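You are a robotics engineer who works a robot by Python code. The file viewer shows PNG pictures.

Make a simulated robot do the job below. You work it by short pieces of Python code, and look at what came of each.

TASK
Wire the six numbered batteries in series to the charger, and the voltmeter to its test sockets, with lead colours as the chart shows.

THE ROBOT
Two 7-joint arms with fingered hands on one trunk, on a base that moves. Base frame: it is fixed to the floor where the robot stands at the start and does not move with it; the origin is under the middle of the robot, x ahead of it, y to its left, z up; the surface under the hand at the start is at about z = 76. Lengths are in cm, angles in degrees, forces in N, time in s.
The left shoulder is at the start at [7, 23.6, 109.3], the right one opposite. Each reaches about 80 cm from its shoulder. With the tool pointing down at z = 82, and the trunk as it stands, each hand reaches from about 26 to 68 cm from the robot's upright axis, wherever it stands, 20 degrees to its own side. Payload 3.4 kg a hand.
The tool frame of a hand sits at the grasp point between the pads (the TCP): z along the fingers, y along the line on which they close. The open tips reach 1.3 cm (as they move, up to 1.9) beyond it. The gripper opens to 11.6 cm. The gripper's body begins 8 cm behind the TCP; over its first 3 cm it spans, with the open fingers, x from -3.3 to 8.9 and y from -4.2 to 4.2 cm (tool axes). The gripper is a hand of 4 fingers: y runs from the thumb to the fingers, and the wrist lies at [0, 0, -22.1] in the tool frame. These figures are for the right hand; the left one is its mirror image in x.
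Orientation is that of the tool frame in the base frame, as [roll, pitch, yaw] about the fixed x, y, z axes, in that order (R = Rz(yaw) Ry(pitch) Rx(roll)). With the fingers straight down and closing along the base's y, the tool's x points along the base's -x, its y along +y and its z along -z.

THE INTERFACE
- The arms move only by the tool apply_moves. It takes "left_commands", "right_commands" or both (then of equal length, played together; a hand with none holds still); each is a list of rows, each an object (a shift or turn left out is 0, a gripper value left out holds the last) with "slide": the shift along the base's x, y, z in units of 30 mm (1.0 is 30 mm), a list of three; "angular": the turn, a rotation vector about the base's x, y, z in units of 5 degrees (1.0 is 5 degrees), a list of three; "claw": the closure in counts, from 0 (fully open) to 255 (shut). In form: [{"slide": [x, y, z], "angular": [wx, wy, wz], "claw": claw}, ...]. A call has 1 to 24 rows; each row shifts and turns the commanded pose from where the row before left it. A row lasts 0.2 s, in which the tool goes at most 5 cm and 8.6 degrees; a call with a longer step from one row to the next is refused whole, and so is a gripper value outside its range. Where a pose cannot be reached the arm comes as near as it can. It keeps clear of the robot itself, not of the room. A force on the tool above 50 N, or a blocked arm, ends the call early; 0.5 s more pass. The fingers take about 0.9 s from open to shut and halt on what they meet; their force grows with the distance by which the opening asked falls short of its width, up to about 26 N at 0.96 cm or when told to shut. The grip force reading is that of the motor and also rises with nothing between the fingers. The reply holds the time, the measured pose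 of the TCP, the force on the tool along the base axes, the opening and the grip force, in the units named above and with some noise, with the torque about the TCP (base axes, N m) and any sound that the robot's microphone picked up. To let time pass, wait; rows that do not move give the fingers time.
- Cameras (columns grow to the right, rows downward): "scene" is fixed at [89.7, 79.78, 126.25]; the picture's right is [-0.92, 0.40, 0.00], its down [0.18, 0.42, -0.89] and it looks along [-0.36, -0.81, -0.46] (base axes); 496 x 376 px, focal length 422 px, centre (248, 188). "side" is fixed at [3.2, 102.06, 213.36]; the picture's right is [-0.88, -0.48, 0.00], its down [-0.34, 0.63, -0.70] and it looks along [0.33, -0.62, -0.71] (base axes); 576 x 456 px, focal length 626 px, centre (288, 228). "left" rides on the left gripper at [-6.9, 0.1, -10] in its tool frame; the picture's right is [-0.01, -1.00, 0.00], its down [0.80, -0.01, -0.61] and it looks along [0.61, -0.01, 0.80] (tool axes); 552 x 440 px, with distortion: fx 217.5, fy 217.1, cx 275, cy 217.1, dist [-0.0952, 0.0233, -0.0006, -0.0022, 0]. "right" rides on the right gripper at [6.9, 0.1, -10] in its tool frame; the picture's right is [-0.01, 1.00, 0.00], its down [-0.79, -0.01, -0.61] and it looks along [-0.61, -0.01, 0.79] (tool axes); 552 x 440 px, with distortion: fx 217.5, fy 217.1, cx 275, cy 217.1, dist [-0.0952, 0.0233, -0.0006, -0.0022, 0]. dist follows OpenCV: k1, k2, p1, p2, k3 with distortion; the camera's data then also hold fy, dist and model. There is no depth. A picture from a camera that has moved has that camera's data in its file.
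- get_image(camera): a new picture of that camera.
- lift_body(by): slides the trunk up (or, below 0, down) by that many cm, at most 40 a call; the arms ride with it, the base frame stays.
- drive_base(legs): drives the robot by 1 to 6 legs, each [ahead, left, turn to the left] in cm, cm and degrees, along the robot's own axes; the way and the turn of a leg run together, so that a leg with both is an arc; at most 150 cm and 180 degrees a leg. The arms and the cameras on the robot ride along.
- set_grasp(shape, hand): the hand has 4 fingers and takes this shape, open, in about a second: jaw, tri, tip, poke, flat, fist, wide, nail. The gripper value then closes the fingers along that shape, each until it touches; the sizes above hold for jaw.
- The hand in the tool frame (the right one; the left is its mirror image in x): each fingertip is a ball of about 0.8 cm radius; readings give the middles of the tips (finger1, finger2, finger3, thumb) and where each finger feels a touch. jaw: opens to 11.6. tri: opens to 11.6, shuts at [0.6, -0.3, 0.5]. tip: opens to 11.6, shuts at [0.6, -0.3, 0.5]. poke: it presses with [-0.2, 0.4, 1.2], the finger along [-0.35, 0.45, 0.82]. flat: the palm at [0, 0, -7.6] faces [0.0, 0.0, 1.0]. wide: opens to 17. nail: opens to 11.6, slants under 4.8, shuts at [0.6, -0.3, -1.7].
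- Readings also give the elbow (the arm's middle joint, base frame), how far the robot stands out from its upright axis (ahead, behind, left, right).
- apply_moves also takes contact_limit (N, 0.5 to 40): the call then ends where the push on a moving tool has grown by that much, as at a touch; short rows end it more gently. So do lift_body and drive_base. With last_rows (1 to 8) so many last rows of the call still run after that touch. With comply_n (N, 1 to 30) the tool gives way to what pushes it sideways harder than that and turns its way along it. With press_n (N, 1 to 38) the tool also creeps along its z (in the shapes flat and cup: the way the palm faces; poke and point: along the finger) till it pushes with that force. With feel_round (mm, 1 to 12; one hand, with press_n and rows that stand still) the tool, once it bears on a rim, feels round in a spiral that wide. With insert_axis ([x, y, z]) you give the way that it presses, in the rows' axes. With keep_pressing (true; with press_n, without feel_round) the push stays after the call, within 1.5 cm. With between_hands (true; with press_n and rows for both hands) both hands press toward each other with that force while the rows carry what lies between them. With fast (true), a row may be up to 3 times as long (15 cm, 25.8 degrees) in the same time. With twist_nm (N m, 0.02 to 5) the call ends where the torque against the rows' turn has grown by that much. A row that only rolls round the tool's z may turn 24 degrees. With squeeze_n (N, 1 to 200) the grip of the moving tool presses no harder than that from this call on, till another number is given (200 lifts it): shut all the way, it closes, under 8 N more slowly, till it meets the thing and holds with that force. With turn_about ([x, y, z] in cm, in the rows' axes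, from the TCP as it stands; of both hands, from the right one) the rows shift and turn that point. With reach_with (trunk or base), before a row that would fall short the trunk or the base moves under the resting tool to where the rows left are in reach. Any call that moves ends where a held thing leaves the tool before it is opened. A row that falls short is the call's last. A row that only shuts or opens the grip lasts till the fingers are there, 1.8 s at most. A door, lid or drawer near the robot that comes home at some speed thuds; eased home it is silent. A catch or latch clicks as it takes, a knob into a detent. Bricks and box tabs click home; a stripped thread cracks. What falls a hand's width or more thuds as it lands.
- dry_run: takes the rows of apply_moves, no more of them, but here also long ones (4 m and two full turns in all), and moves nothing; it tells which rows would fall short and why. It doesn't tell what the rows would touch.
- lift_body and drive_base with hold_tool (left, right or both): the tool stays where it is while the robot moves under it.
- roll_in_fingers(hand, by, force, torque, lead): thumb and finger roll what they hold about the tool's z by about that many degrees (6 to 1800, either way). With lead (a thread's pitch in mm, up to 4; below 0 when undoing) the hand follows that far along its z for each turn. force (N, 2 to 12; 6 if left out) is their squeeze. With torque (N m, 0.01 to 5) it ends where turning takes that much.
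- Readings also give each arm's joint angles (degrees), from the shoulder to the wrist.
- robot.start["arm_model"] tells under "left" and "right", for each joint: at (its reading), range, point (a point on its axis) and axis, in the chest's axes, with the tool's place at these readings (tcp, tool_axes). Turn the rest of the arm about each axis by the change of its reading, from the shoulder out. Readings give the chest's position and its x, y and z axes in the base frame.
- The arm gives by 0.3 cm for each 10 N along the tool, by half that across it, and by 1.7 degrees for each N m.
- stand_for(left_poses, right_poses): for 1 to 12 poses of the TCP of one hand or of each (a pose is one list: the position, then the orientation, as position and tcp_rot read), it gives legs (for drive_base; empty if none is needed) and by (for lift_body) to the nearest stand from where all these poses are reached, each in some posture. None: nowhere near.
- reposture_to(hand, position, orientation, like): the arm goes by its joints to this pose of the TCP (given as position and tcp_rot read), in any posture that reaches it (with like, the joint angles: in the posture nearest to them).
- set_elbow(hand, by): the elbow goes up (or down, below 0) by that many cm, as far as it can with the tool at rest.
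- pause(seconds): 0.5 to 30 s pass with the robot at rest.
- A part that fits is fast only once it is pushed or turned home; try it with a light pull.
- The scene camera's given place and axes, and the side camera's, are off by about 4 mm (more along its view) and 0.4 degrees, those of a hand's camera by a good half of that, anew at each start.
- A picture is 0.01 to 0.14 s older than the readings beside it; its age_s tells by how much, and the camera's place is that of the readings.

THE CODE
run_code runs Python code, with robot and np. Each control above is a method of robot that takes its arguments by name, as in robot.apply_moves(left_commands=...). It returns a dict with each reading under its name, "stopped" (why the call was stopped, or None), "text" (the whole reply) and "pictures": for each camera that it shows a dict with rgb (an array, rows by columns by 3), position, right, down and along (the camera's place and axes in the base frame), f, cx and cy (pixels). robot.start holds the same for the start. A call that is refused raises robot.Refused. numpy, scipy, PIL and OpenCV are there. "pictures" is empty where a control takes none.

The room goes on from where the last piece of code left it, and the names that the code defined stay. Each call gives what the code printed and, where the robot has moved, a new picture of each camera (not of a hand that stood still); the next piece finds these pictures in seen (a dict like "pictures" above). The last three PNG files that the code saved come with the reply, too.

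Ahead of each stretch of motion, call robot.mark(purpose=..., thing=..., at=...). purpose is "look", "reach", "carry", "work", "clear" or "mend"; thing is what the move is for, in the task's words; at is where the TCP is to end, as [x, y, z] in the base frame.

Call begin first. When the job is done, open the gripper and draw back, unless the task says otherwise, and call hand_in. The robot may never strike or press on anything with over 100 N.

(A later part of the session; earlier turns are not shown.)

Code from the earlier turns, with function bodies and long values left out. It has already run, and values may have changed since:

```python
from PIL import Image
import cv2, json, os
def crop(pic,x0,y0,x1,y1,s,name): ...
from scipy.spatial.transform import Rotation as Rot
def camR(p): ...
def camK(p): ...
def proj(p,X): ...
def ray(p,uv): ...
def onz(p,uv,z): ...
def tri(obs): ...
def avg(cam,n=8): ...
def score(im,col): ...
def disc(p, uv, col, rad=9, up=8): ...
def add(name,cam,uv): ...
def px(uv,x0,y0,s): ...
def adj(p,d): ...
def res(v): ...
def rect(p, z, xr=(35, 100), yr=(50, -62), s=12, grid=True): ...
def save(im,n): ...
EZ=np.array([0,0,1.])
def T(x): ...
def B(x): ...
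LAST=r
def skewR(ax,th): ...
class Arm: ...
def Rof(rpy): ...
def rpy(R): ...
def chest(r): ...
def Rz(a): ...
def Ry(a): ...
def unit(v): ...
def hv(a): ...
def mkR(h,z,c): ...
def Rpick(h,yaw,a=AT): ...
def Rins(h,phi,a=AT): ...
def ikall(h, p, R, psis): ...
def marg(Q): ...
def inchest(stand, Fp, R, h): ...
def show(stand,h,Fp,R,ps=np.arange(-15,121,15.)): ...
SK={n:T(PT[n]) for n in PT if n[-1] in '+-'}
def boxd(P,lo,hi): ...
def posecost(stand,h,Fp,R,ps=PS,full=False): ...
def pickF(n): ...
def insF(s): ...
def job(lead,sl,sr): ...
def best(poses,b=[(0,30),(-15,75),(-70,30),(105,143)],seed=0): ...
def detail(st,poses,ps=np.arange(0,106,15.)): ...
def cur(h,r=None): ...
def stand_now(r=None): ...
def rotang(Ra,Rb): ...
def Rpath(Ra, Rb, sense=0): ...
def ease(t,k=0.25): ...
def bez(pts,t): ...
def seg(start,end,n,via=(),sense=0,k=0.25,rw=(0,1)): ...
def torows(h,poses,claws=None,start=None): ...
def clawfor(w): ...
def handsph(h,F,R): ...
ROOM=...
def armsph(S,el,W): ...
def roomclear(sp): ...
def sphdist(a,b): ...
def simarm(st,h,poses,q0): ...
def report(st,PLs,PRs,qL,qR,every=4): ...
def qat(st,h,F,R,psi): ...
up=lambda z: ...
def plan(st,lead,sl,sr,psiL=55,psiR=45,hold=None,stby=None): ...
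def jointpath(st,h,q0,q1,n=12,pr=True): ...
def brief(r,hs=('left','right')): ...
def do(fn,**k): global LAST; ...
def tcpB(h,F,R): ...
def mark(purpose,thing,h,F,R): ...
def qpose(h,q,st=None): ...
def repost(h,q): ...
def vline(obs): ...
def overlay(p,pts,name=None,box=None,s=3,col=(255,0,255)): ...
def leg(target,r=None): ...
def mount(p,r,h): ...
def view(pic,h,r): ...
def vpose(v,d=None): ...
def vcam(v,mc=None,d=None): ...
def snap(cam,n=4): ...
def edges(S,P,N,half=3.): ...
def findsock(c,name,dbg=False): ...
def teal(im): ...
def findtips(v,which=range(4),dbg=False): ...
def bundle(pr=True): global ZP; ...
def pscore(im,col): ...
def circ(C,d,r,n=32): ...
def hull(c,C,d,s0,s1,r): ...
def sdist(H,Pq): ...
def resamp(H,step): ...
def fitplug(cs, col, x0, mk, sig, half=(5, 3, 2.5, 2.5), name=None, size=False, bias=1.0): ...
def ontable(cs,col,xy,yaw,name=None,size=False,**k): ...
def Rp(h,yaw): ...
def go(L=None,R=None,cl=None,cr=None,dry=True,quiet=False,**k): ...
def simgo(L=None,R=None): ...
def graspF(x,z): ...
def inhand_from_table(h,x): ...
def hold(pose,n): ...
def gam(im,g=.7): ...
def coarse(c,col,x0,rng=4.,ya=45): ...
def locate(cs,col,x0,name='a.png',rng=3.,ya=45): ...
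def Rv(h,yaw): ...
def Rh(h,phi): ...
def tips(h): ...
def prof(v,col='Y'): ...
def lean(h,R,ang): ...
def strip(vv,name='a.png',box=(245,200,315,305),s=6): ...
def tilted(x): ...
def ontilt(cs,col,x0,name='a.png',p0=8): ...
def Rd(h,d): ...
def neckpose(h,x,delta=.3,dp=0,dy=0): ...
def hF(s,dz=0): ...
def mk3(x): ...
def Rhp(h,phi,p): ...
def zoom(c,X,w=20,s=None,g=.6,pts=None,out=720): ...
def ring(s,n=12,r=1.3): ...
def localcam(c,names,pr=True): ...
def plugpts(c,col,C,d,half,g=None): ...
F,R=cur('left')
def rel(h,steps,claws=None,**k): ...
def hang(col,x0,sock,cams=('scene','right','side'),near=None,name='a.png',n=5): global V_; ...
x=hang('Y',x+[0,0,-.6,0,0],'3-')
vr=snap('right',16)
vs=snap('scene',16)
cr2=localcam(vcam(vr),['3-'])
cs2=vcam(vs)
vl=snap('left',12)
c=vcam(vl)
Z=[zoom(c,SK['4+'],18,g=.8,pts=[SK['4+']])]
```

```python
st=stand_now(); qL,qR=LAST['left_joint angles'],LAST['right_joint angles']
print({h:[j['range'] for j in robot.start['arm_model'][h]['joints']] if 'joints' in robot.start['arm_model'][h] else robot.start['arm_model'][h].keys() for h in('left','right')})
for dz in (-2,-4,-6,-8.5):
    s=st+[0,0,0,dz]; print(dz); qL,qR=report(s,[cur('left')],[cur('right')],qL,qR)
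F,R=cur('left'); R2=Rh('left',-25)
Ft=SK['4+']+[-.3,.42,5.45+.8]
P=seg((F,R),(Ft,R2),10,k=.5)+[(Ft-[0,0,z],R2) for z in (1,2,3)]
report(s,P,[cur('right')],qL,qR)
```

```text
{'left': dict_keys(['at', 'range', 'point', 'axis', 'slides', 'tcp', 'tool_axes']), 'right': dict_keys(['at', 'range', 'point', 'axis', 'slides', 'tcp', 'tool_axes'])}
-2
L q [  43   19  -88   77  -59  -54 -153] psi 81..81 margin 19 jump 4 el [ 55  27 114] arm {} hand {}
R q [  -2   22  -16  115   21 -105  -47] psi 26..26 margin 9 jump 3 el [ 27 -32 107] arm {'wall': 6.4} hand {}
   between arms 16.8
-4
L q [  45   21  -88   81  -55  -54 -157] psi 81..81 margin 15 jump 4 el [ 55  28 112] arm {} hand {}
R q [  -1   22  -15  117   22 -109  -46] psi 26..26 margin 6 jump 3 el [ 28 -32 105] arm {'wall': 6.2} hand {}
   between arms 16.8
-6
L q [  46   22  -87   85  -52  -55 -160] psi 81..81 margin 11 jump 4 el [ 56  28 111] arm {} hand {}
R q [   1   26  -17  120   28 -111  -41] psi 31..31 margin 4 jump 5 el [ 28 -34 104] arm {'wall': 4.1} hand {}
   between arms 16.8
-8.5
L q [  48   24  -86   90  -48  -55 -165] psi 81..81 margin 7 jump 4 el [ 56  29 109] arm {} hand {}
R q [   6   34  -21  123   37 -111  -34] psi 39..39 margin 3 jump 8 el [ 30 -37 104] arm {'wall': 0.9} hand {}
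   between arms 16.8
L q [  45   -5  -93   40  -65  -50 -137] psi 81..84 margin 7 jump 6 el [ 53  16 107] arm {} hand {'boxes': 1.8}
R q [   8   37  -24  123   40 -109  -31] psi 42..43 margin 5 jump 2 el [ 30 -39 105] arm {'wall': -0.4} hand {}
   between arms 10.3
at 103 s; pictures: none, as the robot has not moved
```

```python
mark('carry','yellow lead: held plug to socket 4+','left',Ft,R2)
r=do('lift_body',by=-8,hold_tool='left'); brief(r)
F,R=cur('left'); P=seg((F,R),(Ft,R2),10,k=.6)
simgo(L=P); go(L=P); tips('left')
vl=snap('left',6); vs=snap('scene',8); vr=snap('right',6); vd=snap('side',6)
save(cv2.resize(gam(vl['pic']['rgb'][100:360,80:400]),None,fx=4,fy=4,interpolation=cv2.INTER_CUBIC),'a.png')
crop(gam(vs['pic']['rgb']),70,70,180,190,8,'b.png')
```

```text
t 104.8 stopped: None stand [ 24.68   1.98 -10.34 127.14]
  left F [82.01 -8.09 98.72] z [ 0.91 -0.42 -0.  ] w 0.0 g 12.0 f [ 0.47  0.27 -0.1 ] q [  46   24  -85   90  -49  -55 -165] el [ 55.9  28.6 109.2]
  right F [ 58.05 -26.94  84.32] z [-0.  0. -1.] w 2.26 g 0.0 f [ 0.12  1.23 -0.1 ] q [  -4   21  -16  112   20 -102  -48] el [ 26.9 -31.8 101.2]
    left_touch : [None, [2.17, 0.36, -1.78], [2.1, -0.2, -1.71], None]
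L q [  45    0  -88   50  -62  -50 -145] psi 80..80 margin 8 jump 6 el [ 54  18 108] arm {} hand {}
R q [  -3   21  -16  112   20 -101  -48] psi 26..26 margin 13 jump 0 el [ 27 -32 101] arm {'wall': 6.7} hand {}
   between arms 11.4
t 107.2 stopped: None stand [ 24.64   1.92 -10.34 127.18]
  left F [ 84.07 -15.21  91.32] z [ 0.91 -0.42 -0.  ] w 0.0 g 12.2 f [0.45 0.37 0.  ] q [  45    0  -89   52  -62  -50 -146] el [ 54.1  18.  108.1]
    left_touch : [None, [2.25, 0.28, -1.71], [2.11, -0.22, -1.71], None]
   tips [[-1.9, 0.62, -1.92], [1.94, 0.87, -1.7], [2.01, -0.77, -1.73], [-1.89, -0.61, -1.85]] touch [None, [2.25, 0.28, -1.71], [2.11, -0.22, -1.71], None]
at 107 s; pictures: scene, right, left, side, a.png, b.png
```

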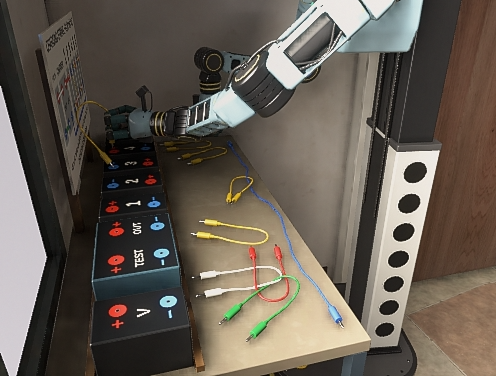

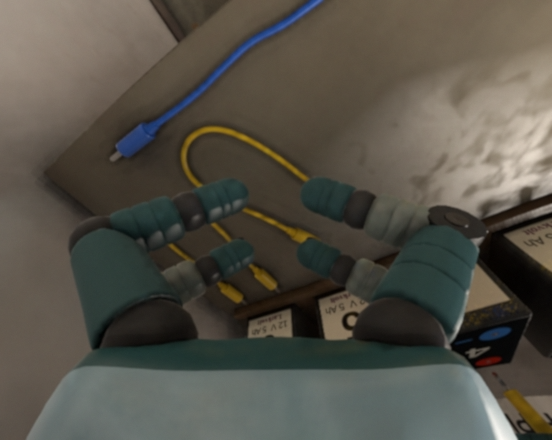

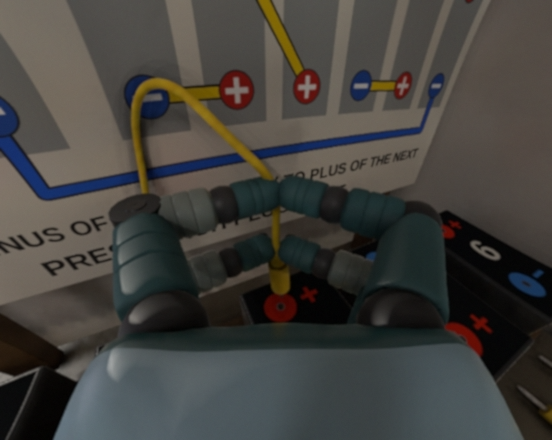

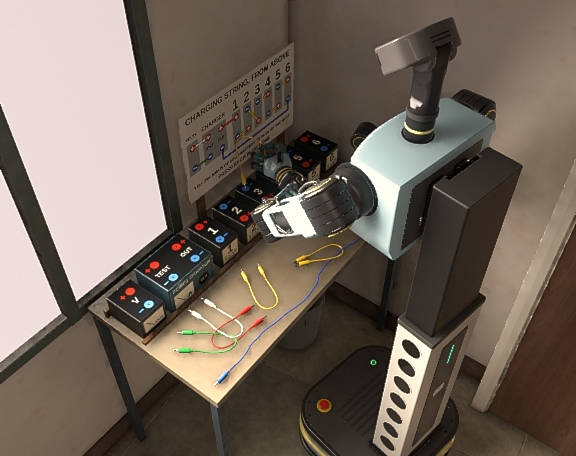

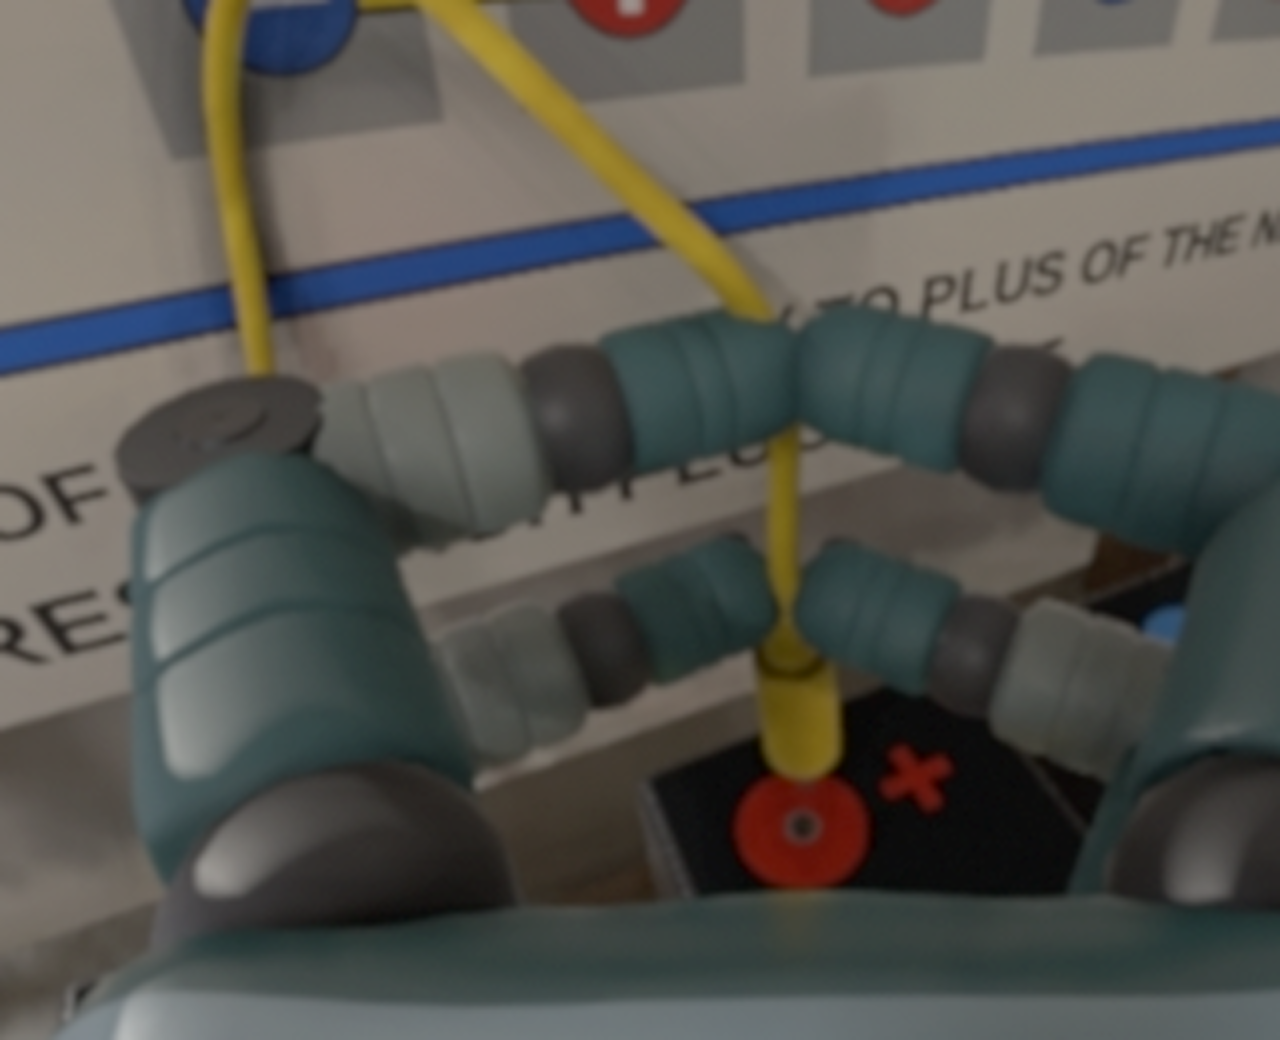

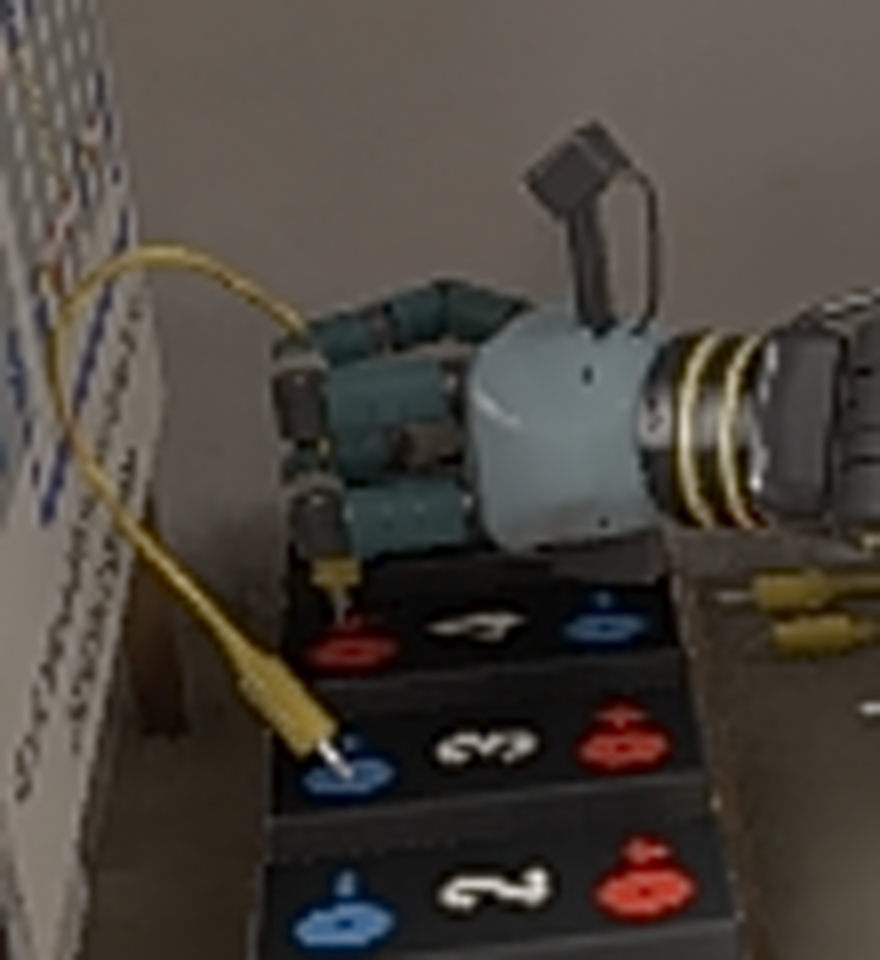

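```python
cl2=localcam(vcam(vl),['4+']); cs2=vcam(vs); cr2=localcam(vcam(vr),['4-'])
F,R=cur('left')
x=fitplug([cl2,cs2,cr2],'Y',np.r_[F+[.3,-.3,-2.45],0,0],mk3,[.5,.5,.5,6,6],half=(3,2.5,2,2),name='a.png')
C,d=mk3(x); print('tip rel',C+3*d-SK['4+'],d,'C-F',C-F)
im=np.array(Image.open('a.png')); save(cv2.resize(im,None,fx=.7,fy=.7,interpolation=cv2.INTER_AREA),'a.png')
Z=[zoom(c,SK['4+']+[0,0,1.5],w,g=.6,pts=[SK['4+']+[0,0,z] for z in (0,.8,1.6,2.4,3.2)]) for c,w in ((cl2,24),(cs2,15),(cr2,24))]
print([z[1] for z in Z]); save(cv2.resize(np.hstack([z[0] for z in Z]),None,fx=.7,fy=.7),'b.png')
```

```text
local shifts [[1.6, -0.71]]
  local shifts [[-0.25, 0.13]]
fit [ 84.26 -15.4   88.92   1.75  -4.56] bias -0.26 n [76, 11, 113] rms 0.16 
tip rel [ 0.12 -0.13  0.9 ] [ 0.03 -0.08 -1.  ] C-F [ 0.19 -0.19 -2.4 ]
[(256, 271, 15), (98, 130, 24), (476, 354, 15)]
at 107 s; pictures: a.png, b.png
```

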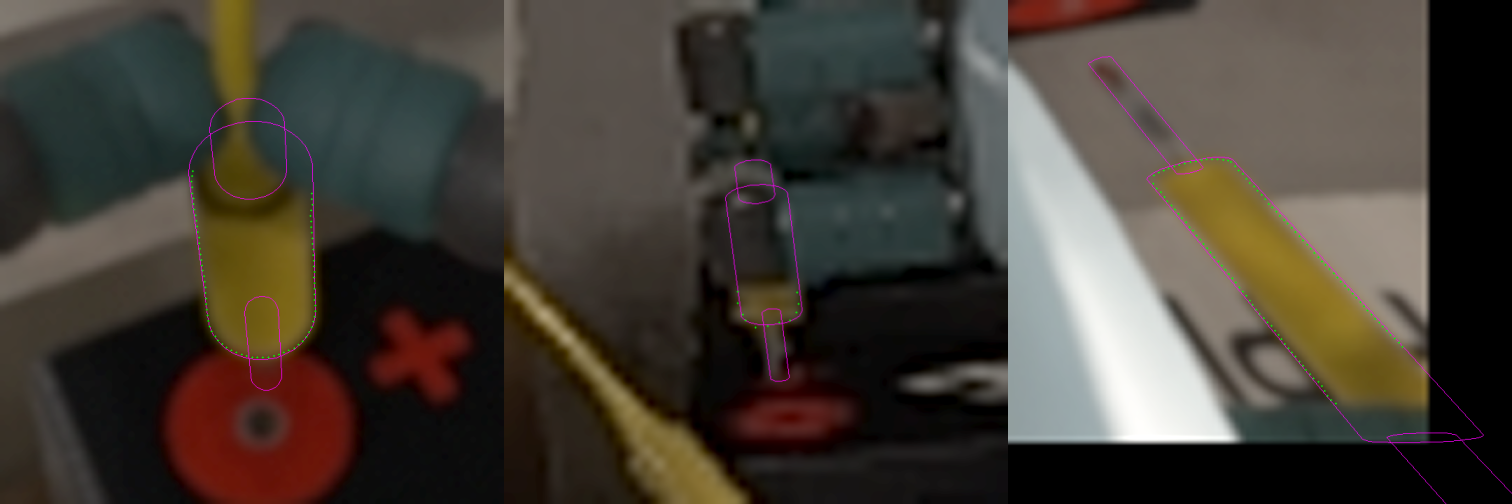

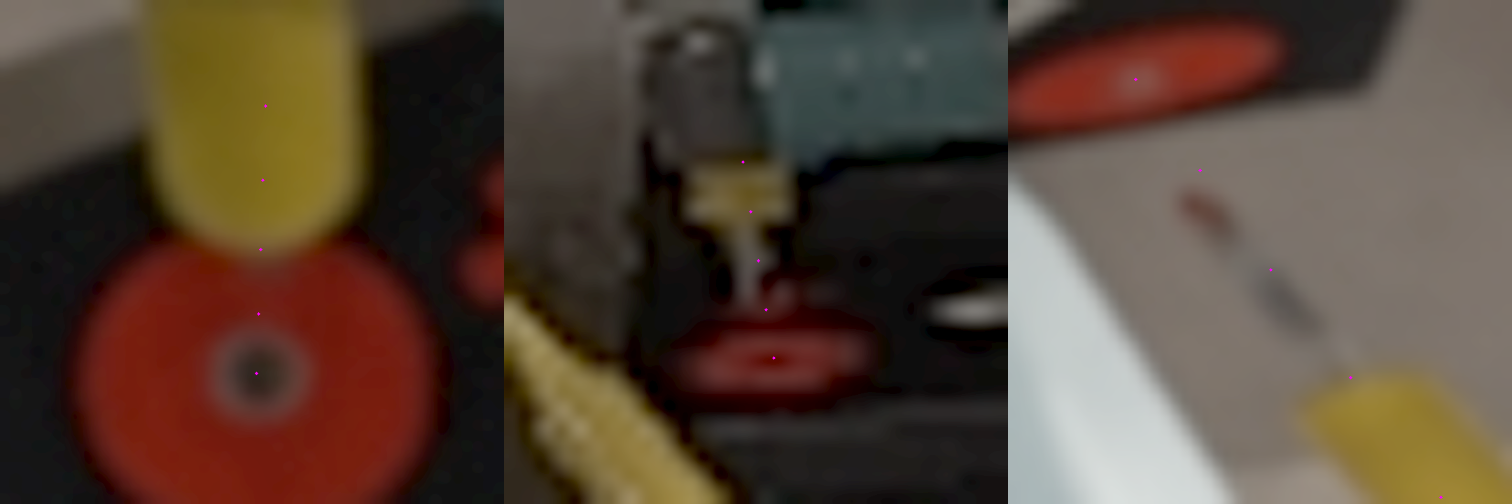

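```python
F,R=cur('left'); tip=C+3*d+[0.04,0,0]
def align(F,R,tip,d,target,frac=1.):
    w=np.cross(d,-EZ); Q=Rot.from_rotvec(w*frac).as_matrix(); return target+Q@(F-tip),Q@R
F1,R1=align(F,R,tip,d,SK['4+']+[0,0,.45],.8)
mark('work','yellow lead: press plug into 4+','left',F1-[0,0,2.1],R1)
P=seg((F,R),(F1,R1),3)+[(F1-[0,0,z],R1) for z in (.25,.5,.75,1.0,1.25)]
r=go(L=P,contact_limit=4); tips('left'); print(r['text'][:600])
vl=snap('left',4); vs=snap('scene',6); vr=snap('right',4)
cl2=localcam(vcam(vl),['4+']); cs2=vcam(vs); cr2=localcam(vcam(vr),['4-'])
Z=[zoom(c,SK['4+']+[0,0,1.5],w,g=.6,pts=[SK['4+']+[0,0,z] for z in (0,.8,1.6,2.4,3.2)]) for c,w in ((cl2,36),(cs2,15),(cr2,36))]
save(cv2.resize(np.hstack([z[0] for z in Z]),None,fx=.7,fy=.7),'b.png')
```

```text
t 109.6 stopped: stopped in row 8 (left hand): the force on the tool changed by as much as was asked; the commanded pose now lies on the row's line, as far along as the tool got stand [ 24.66   1.93 -10.34 127.18]
  left F [ 83.91 -15.37  89.81] z [ 0.9  -0.42 -0.05] w 0.0 g 17.9 f [ 0.56  0.28 -0.8 ] q [  45   -1  -89   49  -60  -48 -150] el [ 53.8  17.  107.8]
    left_touch : [None, [2.22, 0.27, -1.69], [2.15, -0.17, -1.71], None]
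    stopped in row 8 (left hand) : the force on the tool changed by as much as was asked; the commanded pose now lies on the row's line, as far along as the tool got
   tips [[-1.9, 0.62, -1.92], [1.89, 0.8, -1.68], [1.96, -0.76, -1.81], [-1.89, -0.61, -1.85]] touch [None, [2.22, 0.27, -1.69], [2.15, -0.17, -1.71], None]
time: 109.6
left_position: [82.35, -28.43, 91.61]
left_tcp_rot: [135.2, 85.9, 101.8]
left_ft_force: [0.6, 0.2, -0.8]
left_wrist_torque: [-0.02, 0.0, 0.03]
left_width: 0.0
left_gripper_force: 17.9
left_shape: nail
left_fingertips: [[-1.9, 0.62, -1.92], [1.89, 0.8, -1.68], [1.96, -0.76, -1.81], [-1.89, -0.61, -1.85]]
left_touch: [-, [2.22, 0.27, -1.69], [2.15, -0.17, -1.71], -]
left_joint angles: [45.0, -1.4, -88.8, 48.7, -59.6, -48.3, -149.5]
left_elbow: [55.66, 9.11, 107.85]
right_position: [52.13, -33.99, 82.55]
right_tcp_rot: [179.9, -0.3, 141.8]
right_ft_force: [-0.1, 0.7, -1.6]
right_wrist
  local shifts [[1.74, 0.53]]
  local shifts [[-0.54, -0.17]]
at 110 s; pictures: scene, left, side, b.png
```

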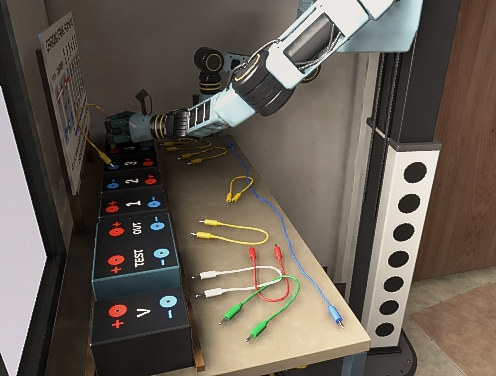

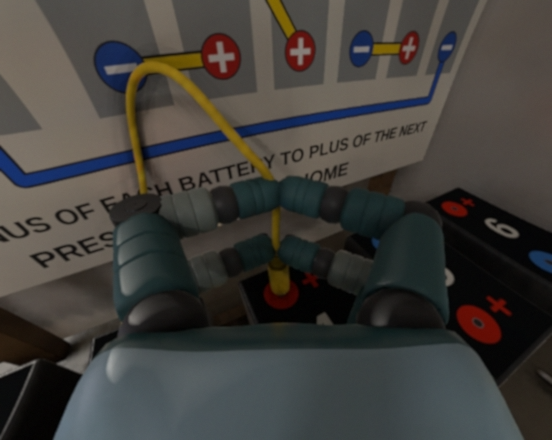

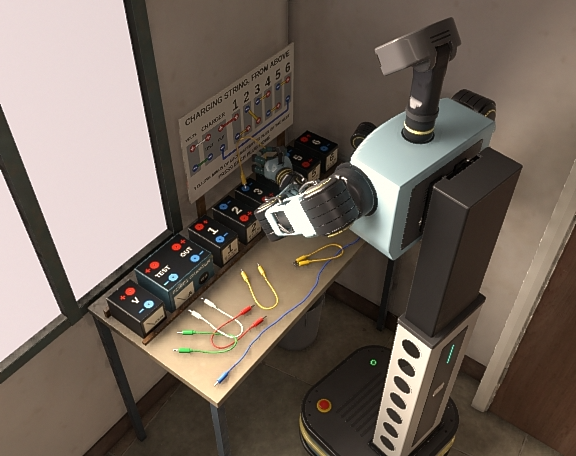

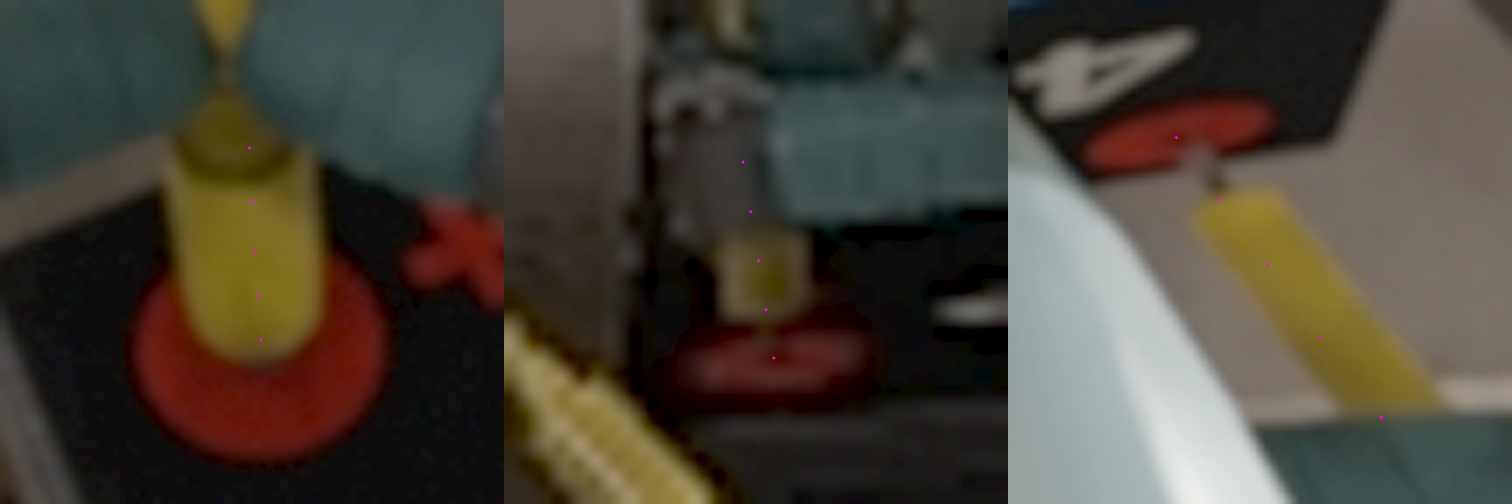

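```python
r=rel('left',[[0,0,-.25]]*5+[[0,0,0]]*2,contact_limit=18); tips('left')
def look(sock,h='left',o='right',near=None):
    global vl,vs,vr,cl2,cs2,cr2
    vl=snap(h,4); vs=snap('scene',6); vr=snap(o,4)
    nn=sorted(SK,key=lambda s:np.linalg.norm(SK[s]-SK[sock]))[:4]
    cl2=localcam(vcam(vl),nn); cs2=vcam(vs); cr2=localcam(vcam(vr),nn)
    Z=[zoom(c,SK[sock]+[0,0,1.8],w,g=.6,pts=[SK[sock]+[0,0,z] for z in (0,.8,1.6,2.8,3.5)]) for c,w in ((cl2,40),(cs2,18),(cr2,40))]
    save(cv2.resize(np.hstack([z[0] for z in Z]),None,fx=.7,fy=.7),'b.png')
look('4+')
```

```text
t 111.2 stopped: None stand [ 24.43   1.96 -10.34 127.17]
  left F [ 83.98 -15.32  89.14] z [ 0.9  -0.43 -0.05] w 0.0 g 26.0 f [ 0.98 -0.21 11.86] q [  45   -3  -90   44  -61  -48 -146] el [ 53.3  16.4 107.7]
    left_touch : [None, [2.04, 0.28, -1.74], [2.0, -0.22, -1.65], None]
   tips [[-1.9, 0.62, -1.92], [1.87, 0.95, -1.69], [1.96, -0.76, -1.81], [-2.01, -0.6, -1.89]] touch [None, [2.04, 0.28, -1.74], [2.0, -0.22, -1.65], None]
  local shifts [[-1.27, 0.14]]
  local shifts [[-0.63, -0.1], [-0.41, -0.11]]
at 111 s; pictures: scene, left, side, b.png
```

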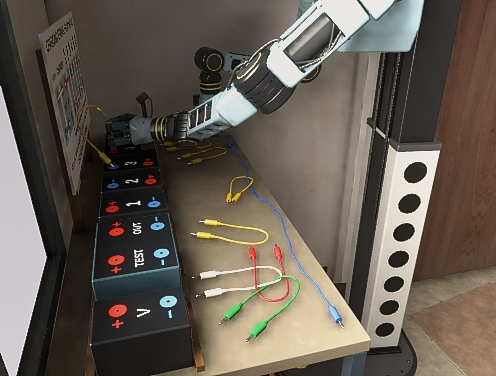

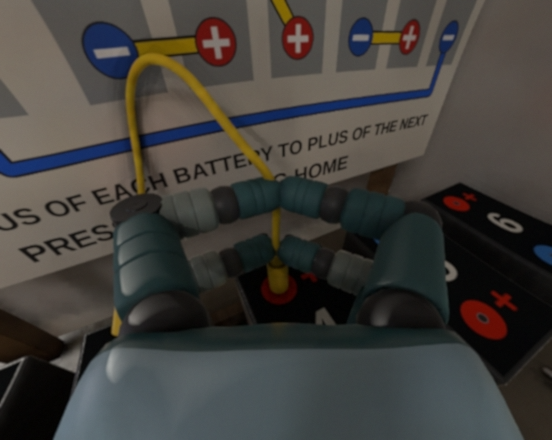

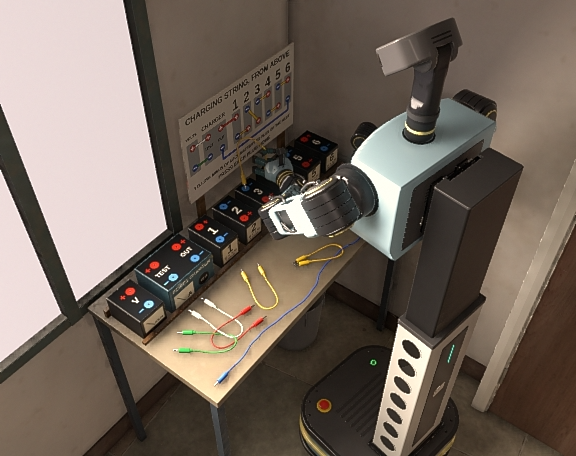

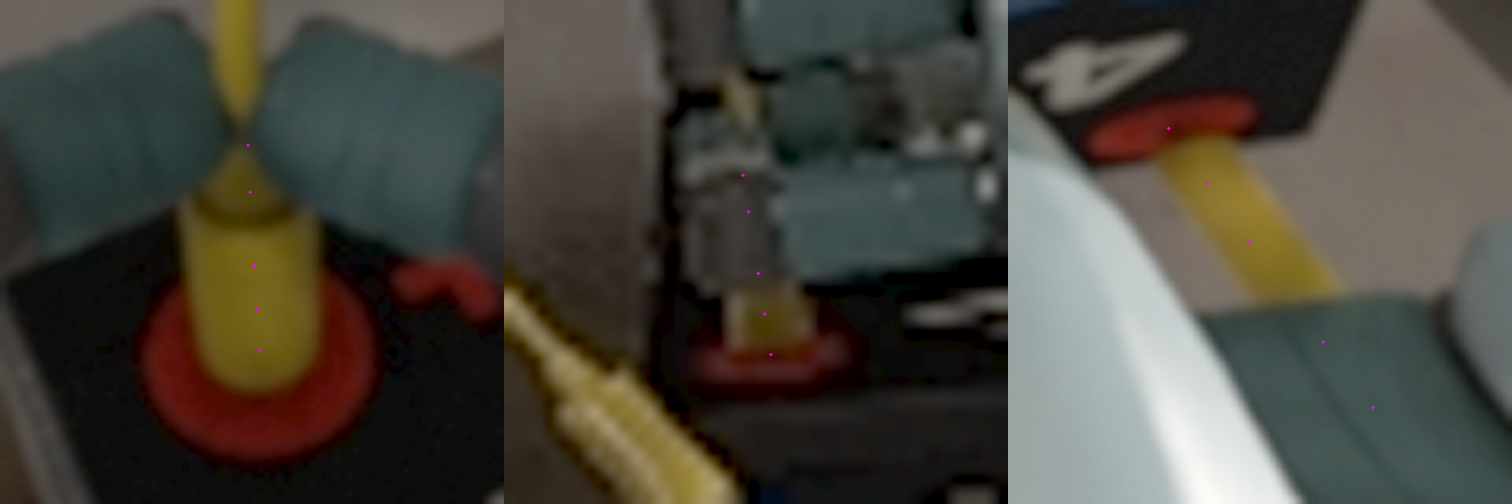

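```python
r=rel('left',[[0,0,-.2]]*3+[[0,0,0]]*2,contact_limit=12); tips('left'); print([k for k in r if 'sound' in k or 'heard' in k], r['text'][-400:])
look('4+')
```

```text
t 112.3 stopped: None stand [ 24.37   2.07 -10.34 127.03]
  left F [ 83.96 -15.48  88.65] z [ 0.9  -0.42 -0.05] w 0.0 g 25.9 f [ 1.64  0.44 16.78] q [  45   -5  -90   41  -62  -47 -144] el [ 53.2  15.4 108.1]
    left_touch : [None, [1.91, 0.42, -1.71], [1.97, -0.13, -1.69], None]
    heard : snap
   tips [[-1.9, 0.62, -1.92], [1.87, 0.95, -1.69], [1.96, -0.76, -1.81], [-2.01, -0.6, -1.89]] touch [None, [1.91, 0.42, -1.71], [1.97, -0.13, -1.69], None]
['heard']  -16.3, 111.9, 19.9, -101.6, -47.7]
right_elbow: [21.68, -34.81, 101.1]
left joints allow a turn about the tool's z of: [30.0, -310.0]
trunk travel left (down, up): [-77.8, 16.2]
robot x, y, heading: [24.65, -1.49, -18.8]
stands out: [63.1, 26.3, 29.3, 39.5]
chest position: [24.41, -1.47, 127.03]
chest axes: [[0.9476, -0.3194, 0.0002], [0.3194, 0.9476, 0.0004], [-0.0003, -0.0003, 1.0]]
heard: snap
  local shifts [[0.11, -0.17]]
  local shifts [[-0.04, -0.83], [0.08, -0.75]]
at 112 s; pictures: scene, left, side, b.png
```

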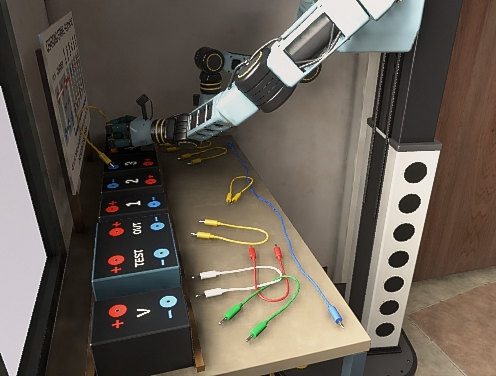

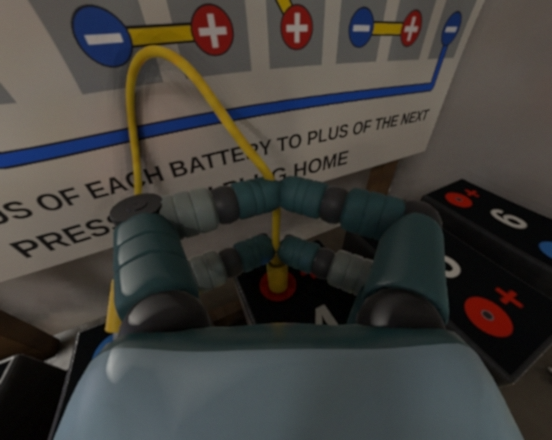

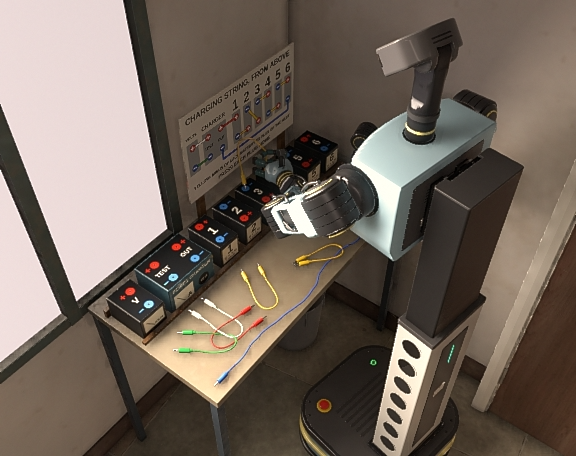

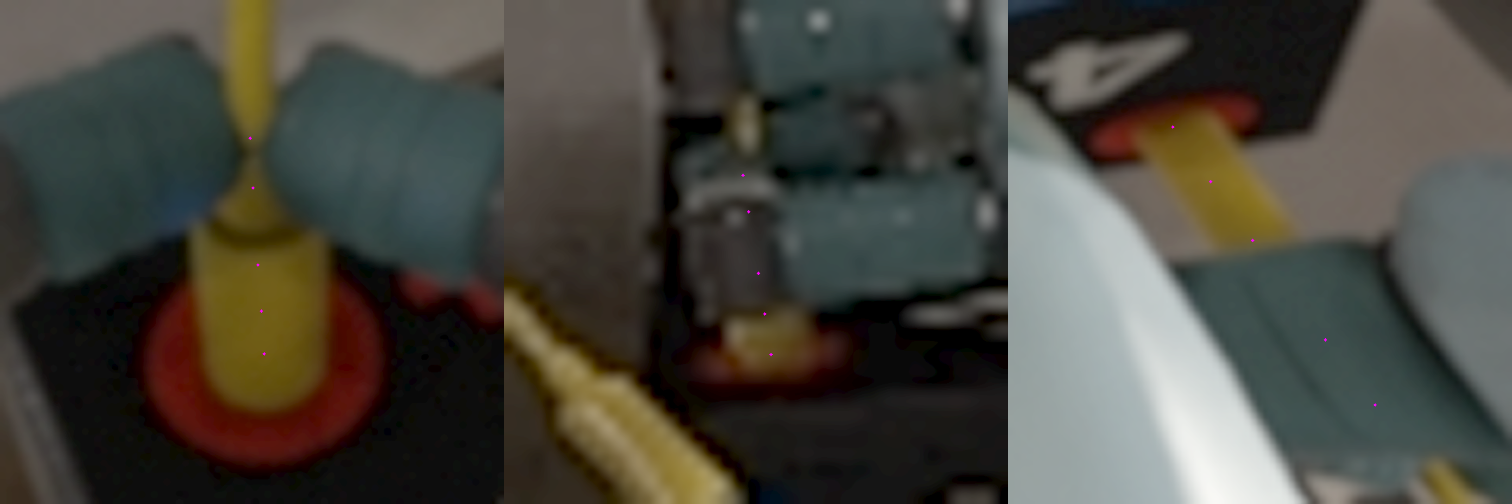

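```python
F,R=cur('left'); mark('work','yellow lead: light pull on plug in 4+','left',F+[0,0,.2],R)
r=rel('left',[[0,0,.35],[0,0,.35],[0,0,.2],[0,0,0],[0,0,0]]); tips('left')
look('4+')
```

```text
t 113.9 stopped: None stand [ 24.64   1.85 -10.34 127.17]
  left F [ 83.93 -15.41  89.03] z [ 0.9  -0.42 -0.05] w 0.0 g 25.6 f [ 0.47 -1.36 -3.12] q [  45   -3  -90   45  -62  -48 -146] el [ 53.5  16.7 108. ]
    left_touch : [None, [2.21, 0.34, -1.69], [2.17, -0.22, -1.76], None]
   tips [[-1.9, 0.62, -1.92], [1.91, 0.83, -1.71], [1.96, -0.76, -1.81], [-1.92, -0.58, -1.81]] touch [None, [2.21, 0.34, -1.69], [2.17, -0.22, -1.76], None]
  local shifts [[1.33, 0.23]]
  local shifts [[0.02, -0.81], [0.01, -0.63]]
at 114 s; pictures: scene, left, side, b.png
```

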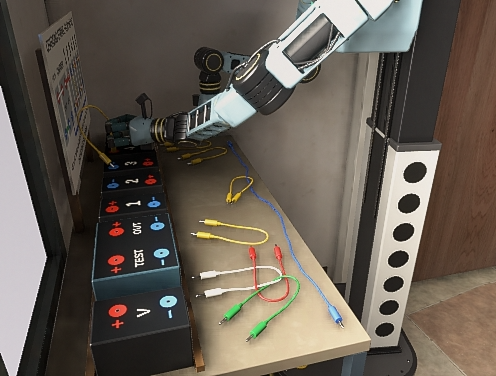

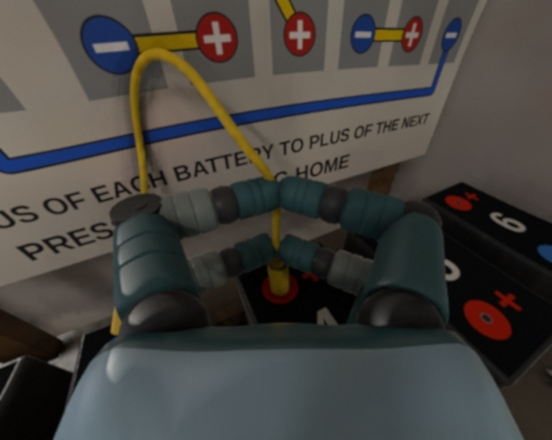

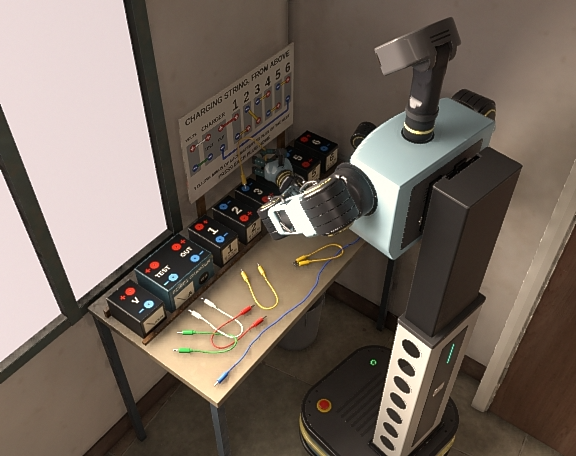

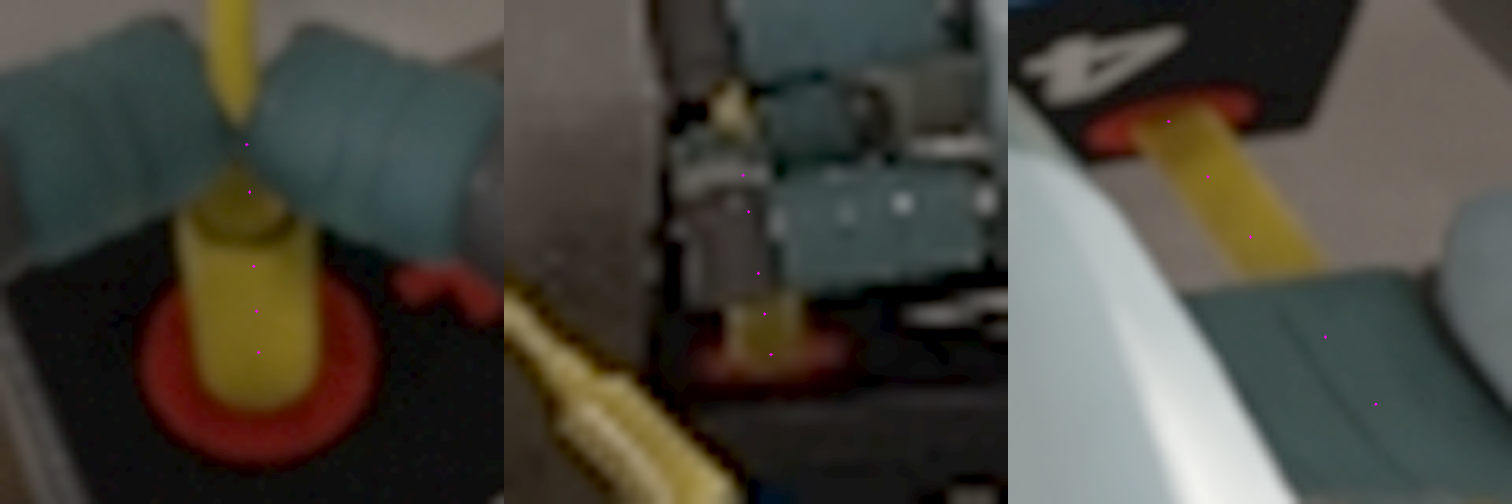

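```python
vd=snap('side',6); cd2=vcam(vd)
def mkd(x): # centre, lean direction azimuth (of the plug's top), lean angle
    a=np.radians(x[4]); return np.array(x[:3]),-(np.sin(a)*hv(x[3])+np.cos(a)*EZ)
def small(name,f=.7): im=np.array(Image.open(name)); save(cv2.resize(im,None,fx=f,fy=f,interpolation=cv2.INTER_AREA),name)
x=fitplug([cs2,cd2,cl2],'Y',np.r_[SK['3-']+[1.7,0.5,2.4],15,38],mkd,[1,1,1,25,15],half=(3,2.5,2,2),name='a.png'); small('a.png')
C,d=mkd(x); print(C,d,'tip',C+3*d-SK['3-'])
print(ROOM)
crop(gam(vs['pic']['rgb']),30,20,180,215,6,'b.png')
crop(gam(vd['pic']['rgb']),170,95,330,225,6,'c.png')
```

```text
fit [85.69 -4.96 87.4  66.65 46.89] bias 0.04 n [20, 8, 25] rms 0.30 
[85.69 -4.96 87.4 ] [-0.29 -0.67 -0.68] tip [ 0.54 -1.67  0.32]
{'table': ([46.9, -44, 70], [98, 51, 76.05]), 'boxes': ([73.9, -40, 76], [86.7, 19, 85.05]), 'charger': ([73.9, 21, 76], [86.2, 38.8, 86]), 'V': ([73.9, 41, 76], [86, 49, 84]), 'chart': ([90.8, -38.6, 76], [93, 11.5, 117]), 'back': ([97.5, -60, 0], [110, 150, 250]), 'wall': ([-100, -60, 0], [110, -45.3, 250]), 'frame': ([-8, -60, 0], [4, -34, 210]), 'rail': ([72.2, -43, 76], [74.2, 50, 77.1])}
at 114 s; pictures: a.png, b.png, c.png
```

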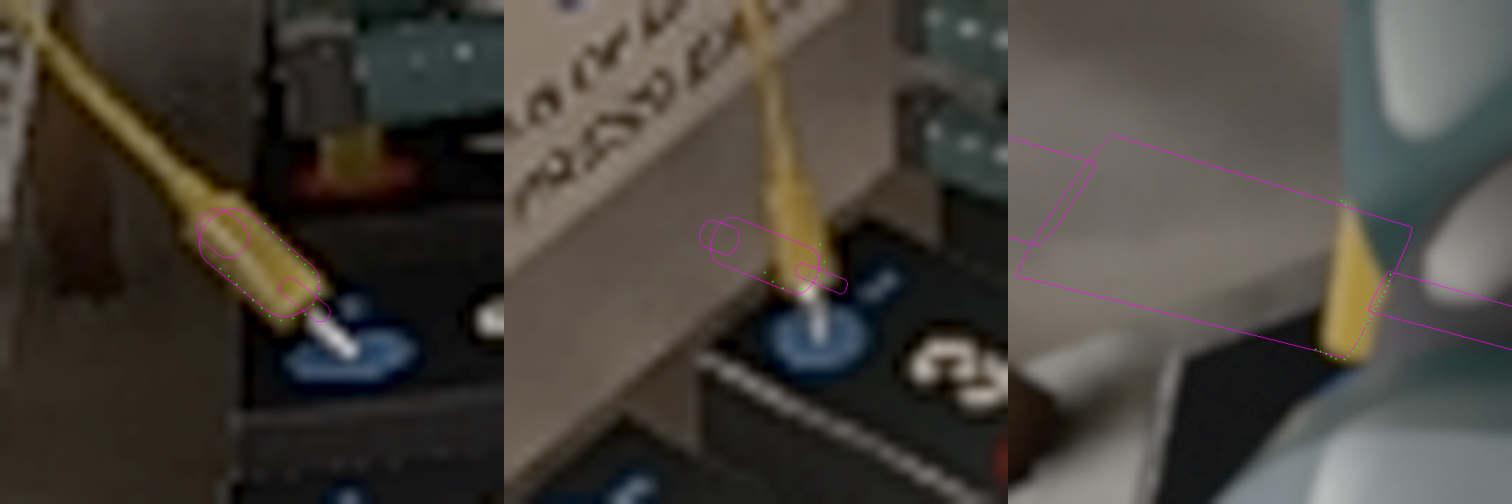

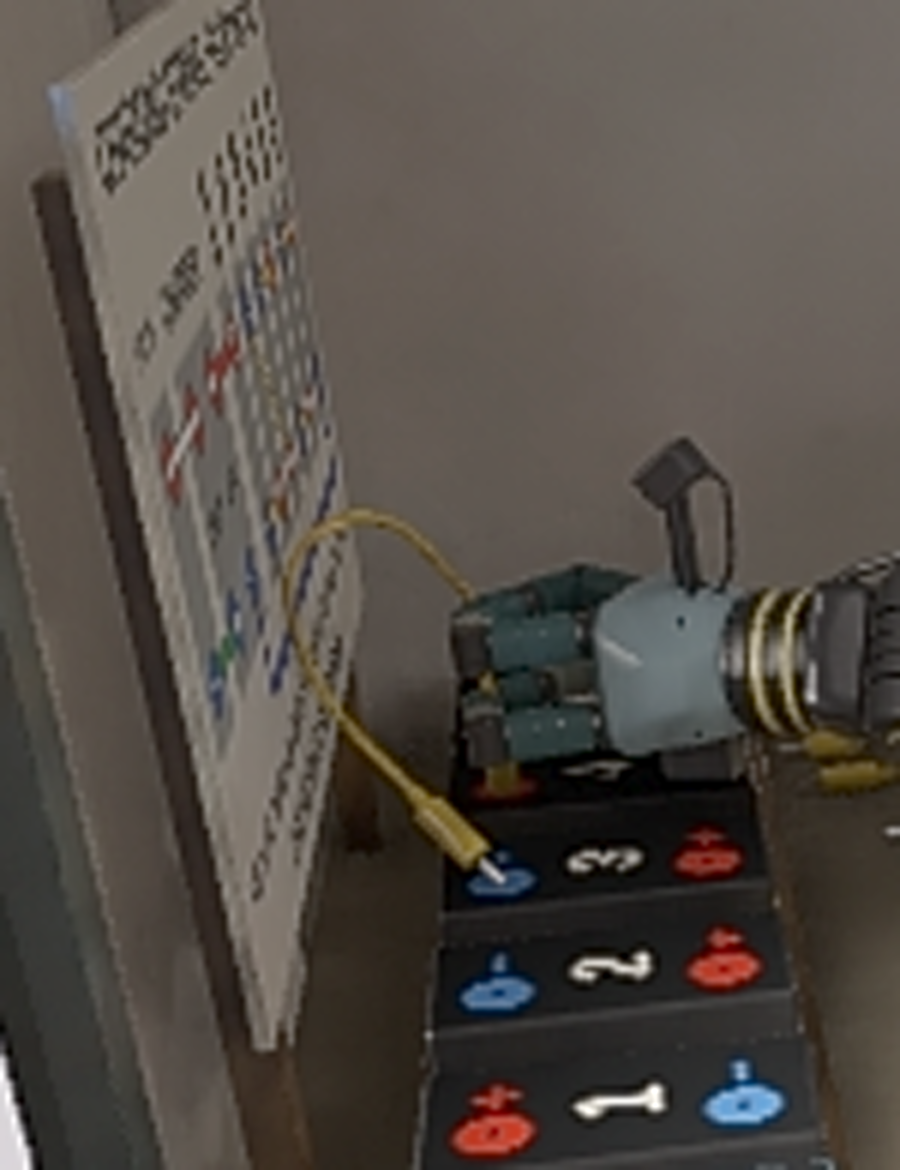

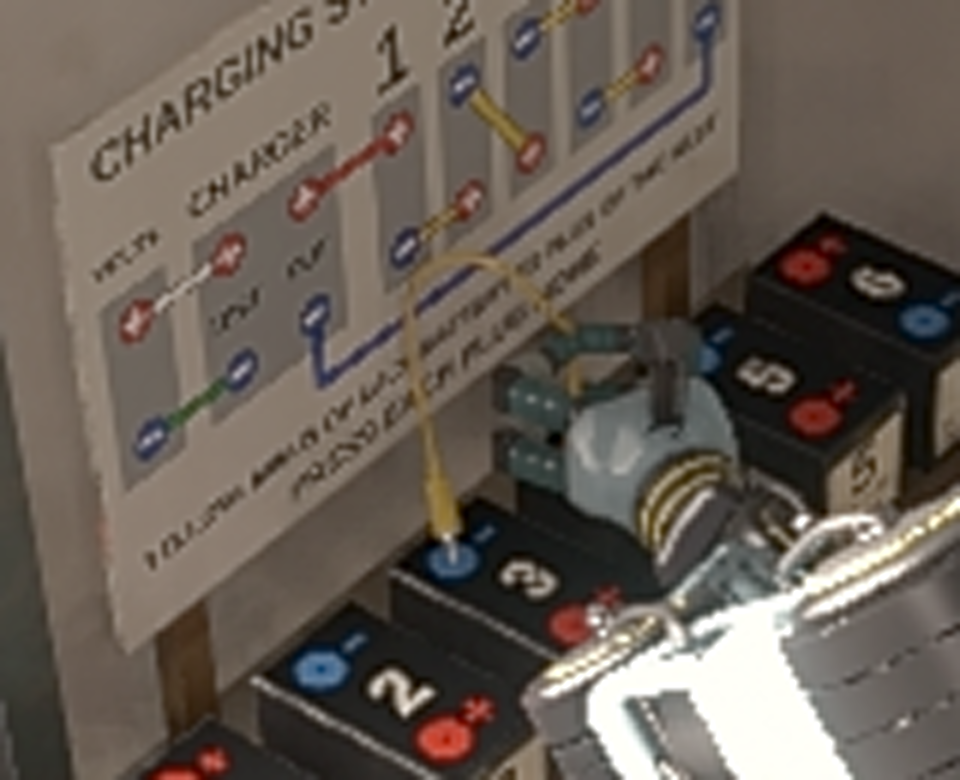

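```python
x=fitplug([cs2,cd2],'Y',np.r_[SK['3-']+[1.6,-.9,2.4],-30,38],mkd,[.6,.6,.6,15,10],half=(2.5,2,2),name=None)
C,d=mkd(x); print(C,d,'tip',C+3*d-SK['3-']); xY=x
F,R=cur('left')
Rg=Rhp('left',-25,28); neck=C-2.3*d; Fpre=neck-5*Rg[:,2]; print(neck,Fpre)
P=hold((F,R),2)+seg((F,R),(Fpre,Rg),12,via=[F-6*R[:,2]+[0,0,.5],F-7*R[:,2]+[0,4,2]],k=.5,rw=(.15,1))
simgo(L=P)
mark('clear','yellow lead: let go of plug in 4+','left',*P[6])
go(L=P[:7],cl=clawfor(2.6))
mark('reach','yellow lead: second plug at 3-','left',Fpre,Rg)
go(L=P[7:])
vl=snap('left',6); vs=snap('scene',8); vd=snap('side',6)
save(cv2.resize(gam(vl['pic']['rgb'][60:360,100:450]),None,fx=3.5,fy=3.5,interpolation=cv2.INTER_CUBIC),'a.png')
crop(gam(vs['pic']['rgb']),60,70,180,190,8,'b.png')
```

```text
fit [ 85.89  -6.53  86.89 -34.96  46.43] bias -0.05 n [25, 17] rms 0.14 
[85.89 -6.53 86.89] [-0.59  0.42 -0.69] tip [-0.17  0.01 -0.21]
[87.25 -7.48 88.47] [83.25 -5.62 90.82]
L q [  70   22 -110   84   -4  -48 -166] psi 81..107 margin 4 jump 11 el [ 61  27 117] arm {} hand {'boxes': 2.7}
R q [  -3   21  -17  111   20 -101  -48] psi 26..26 margin 13 jump 1 el [ 27 -32 101] arm {'wall': 6.5} hand {}
   between arms 10.7
t 116.9 stopped: None stand [ 24.61   2.06 -10.34 127.18]
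  left F [ 80.06 -12.07  89.96] z [ 0.9  -0.42 -0.14] w 2.71 g 0.1 f [ 0.41 -0.04 -0.7 ] q [  41   11  -87   72  -50  -52 -164] el [ 54.1  23.3 106.9]
t 119.0 stopped: None stand [ 24.74   2.   -10.34 127.23]
  left F [83.25 -5.6  90.82] z [ 0.8  -0.37 -0.47] w 2.71 g 0.1 f [-0.49 -0.07  0.1 ] q [  65   23 -104   85   -6  -49 -171] el [ 60.1  28.2 115.6]
at 119 s; pictures: scene, left, side, a.png, b.png
```

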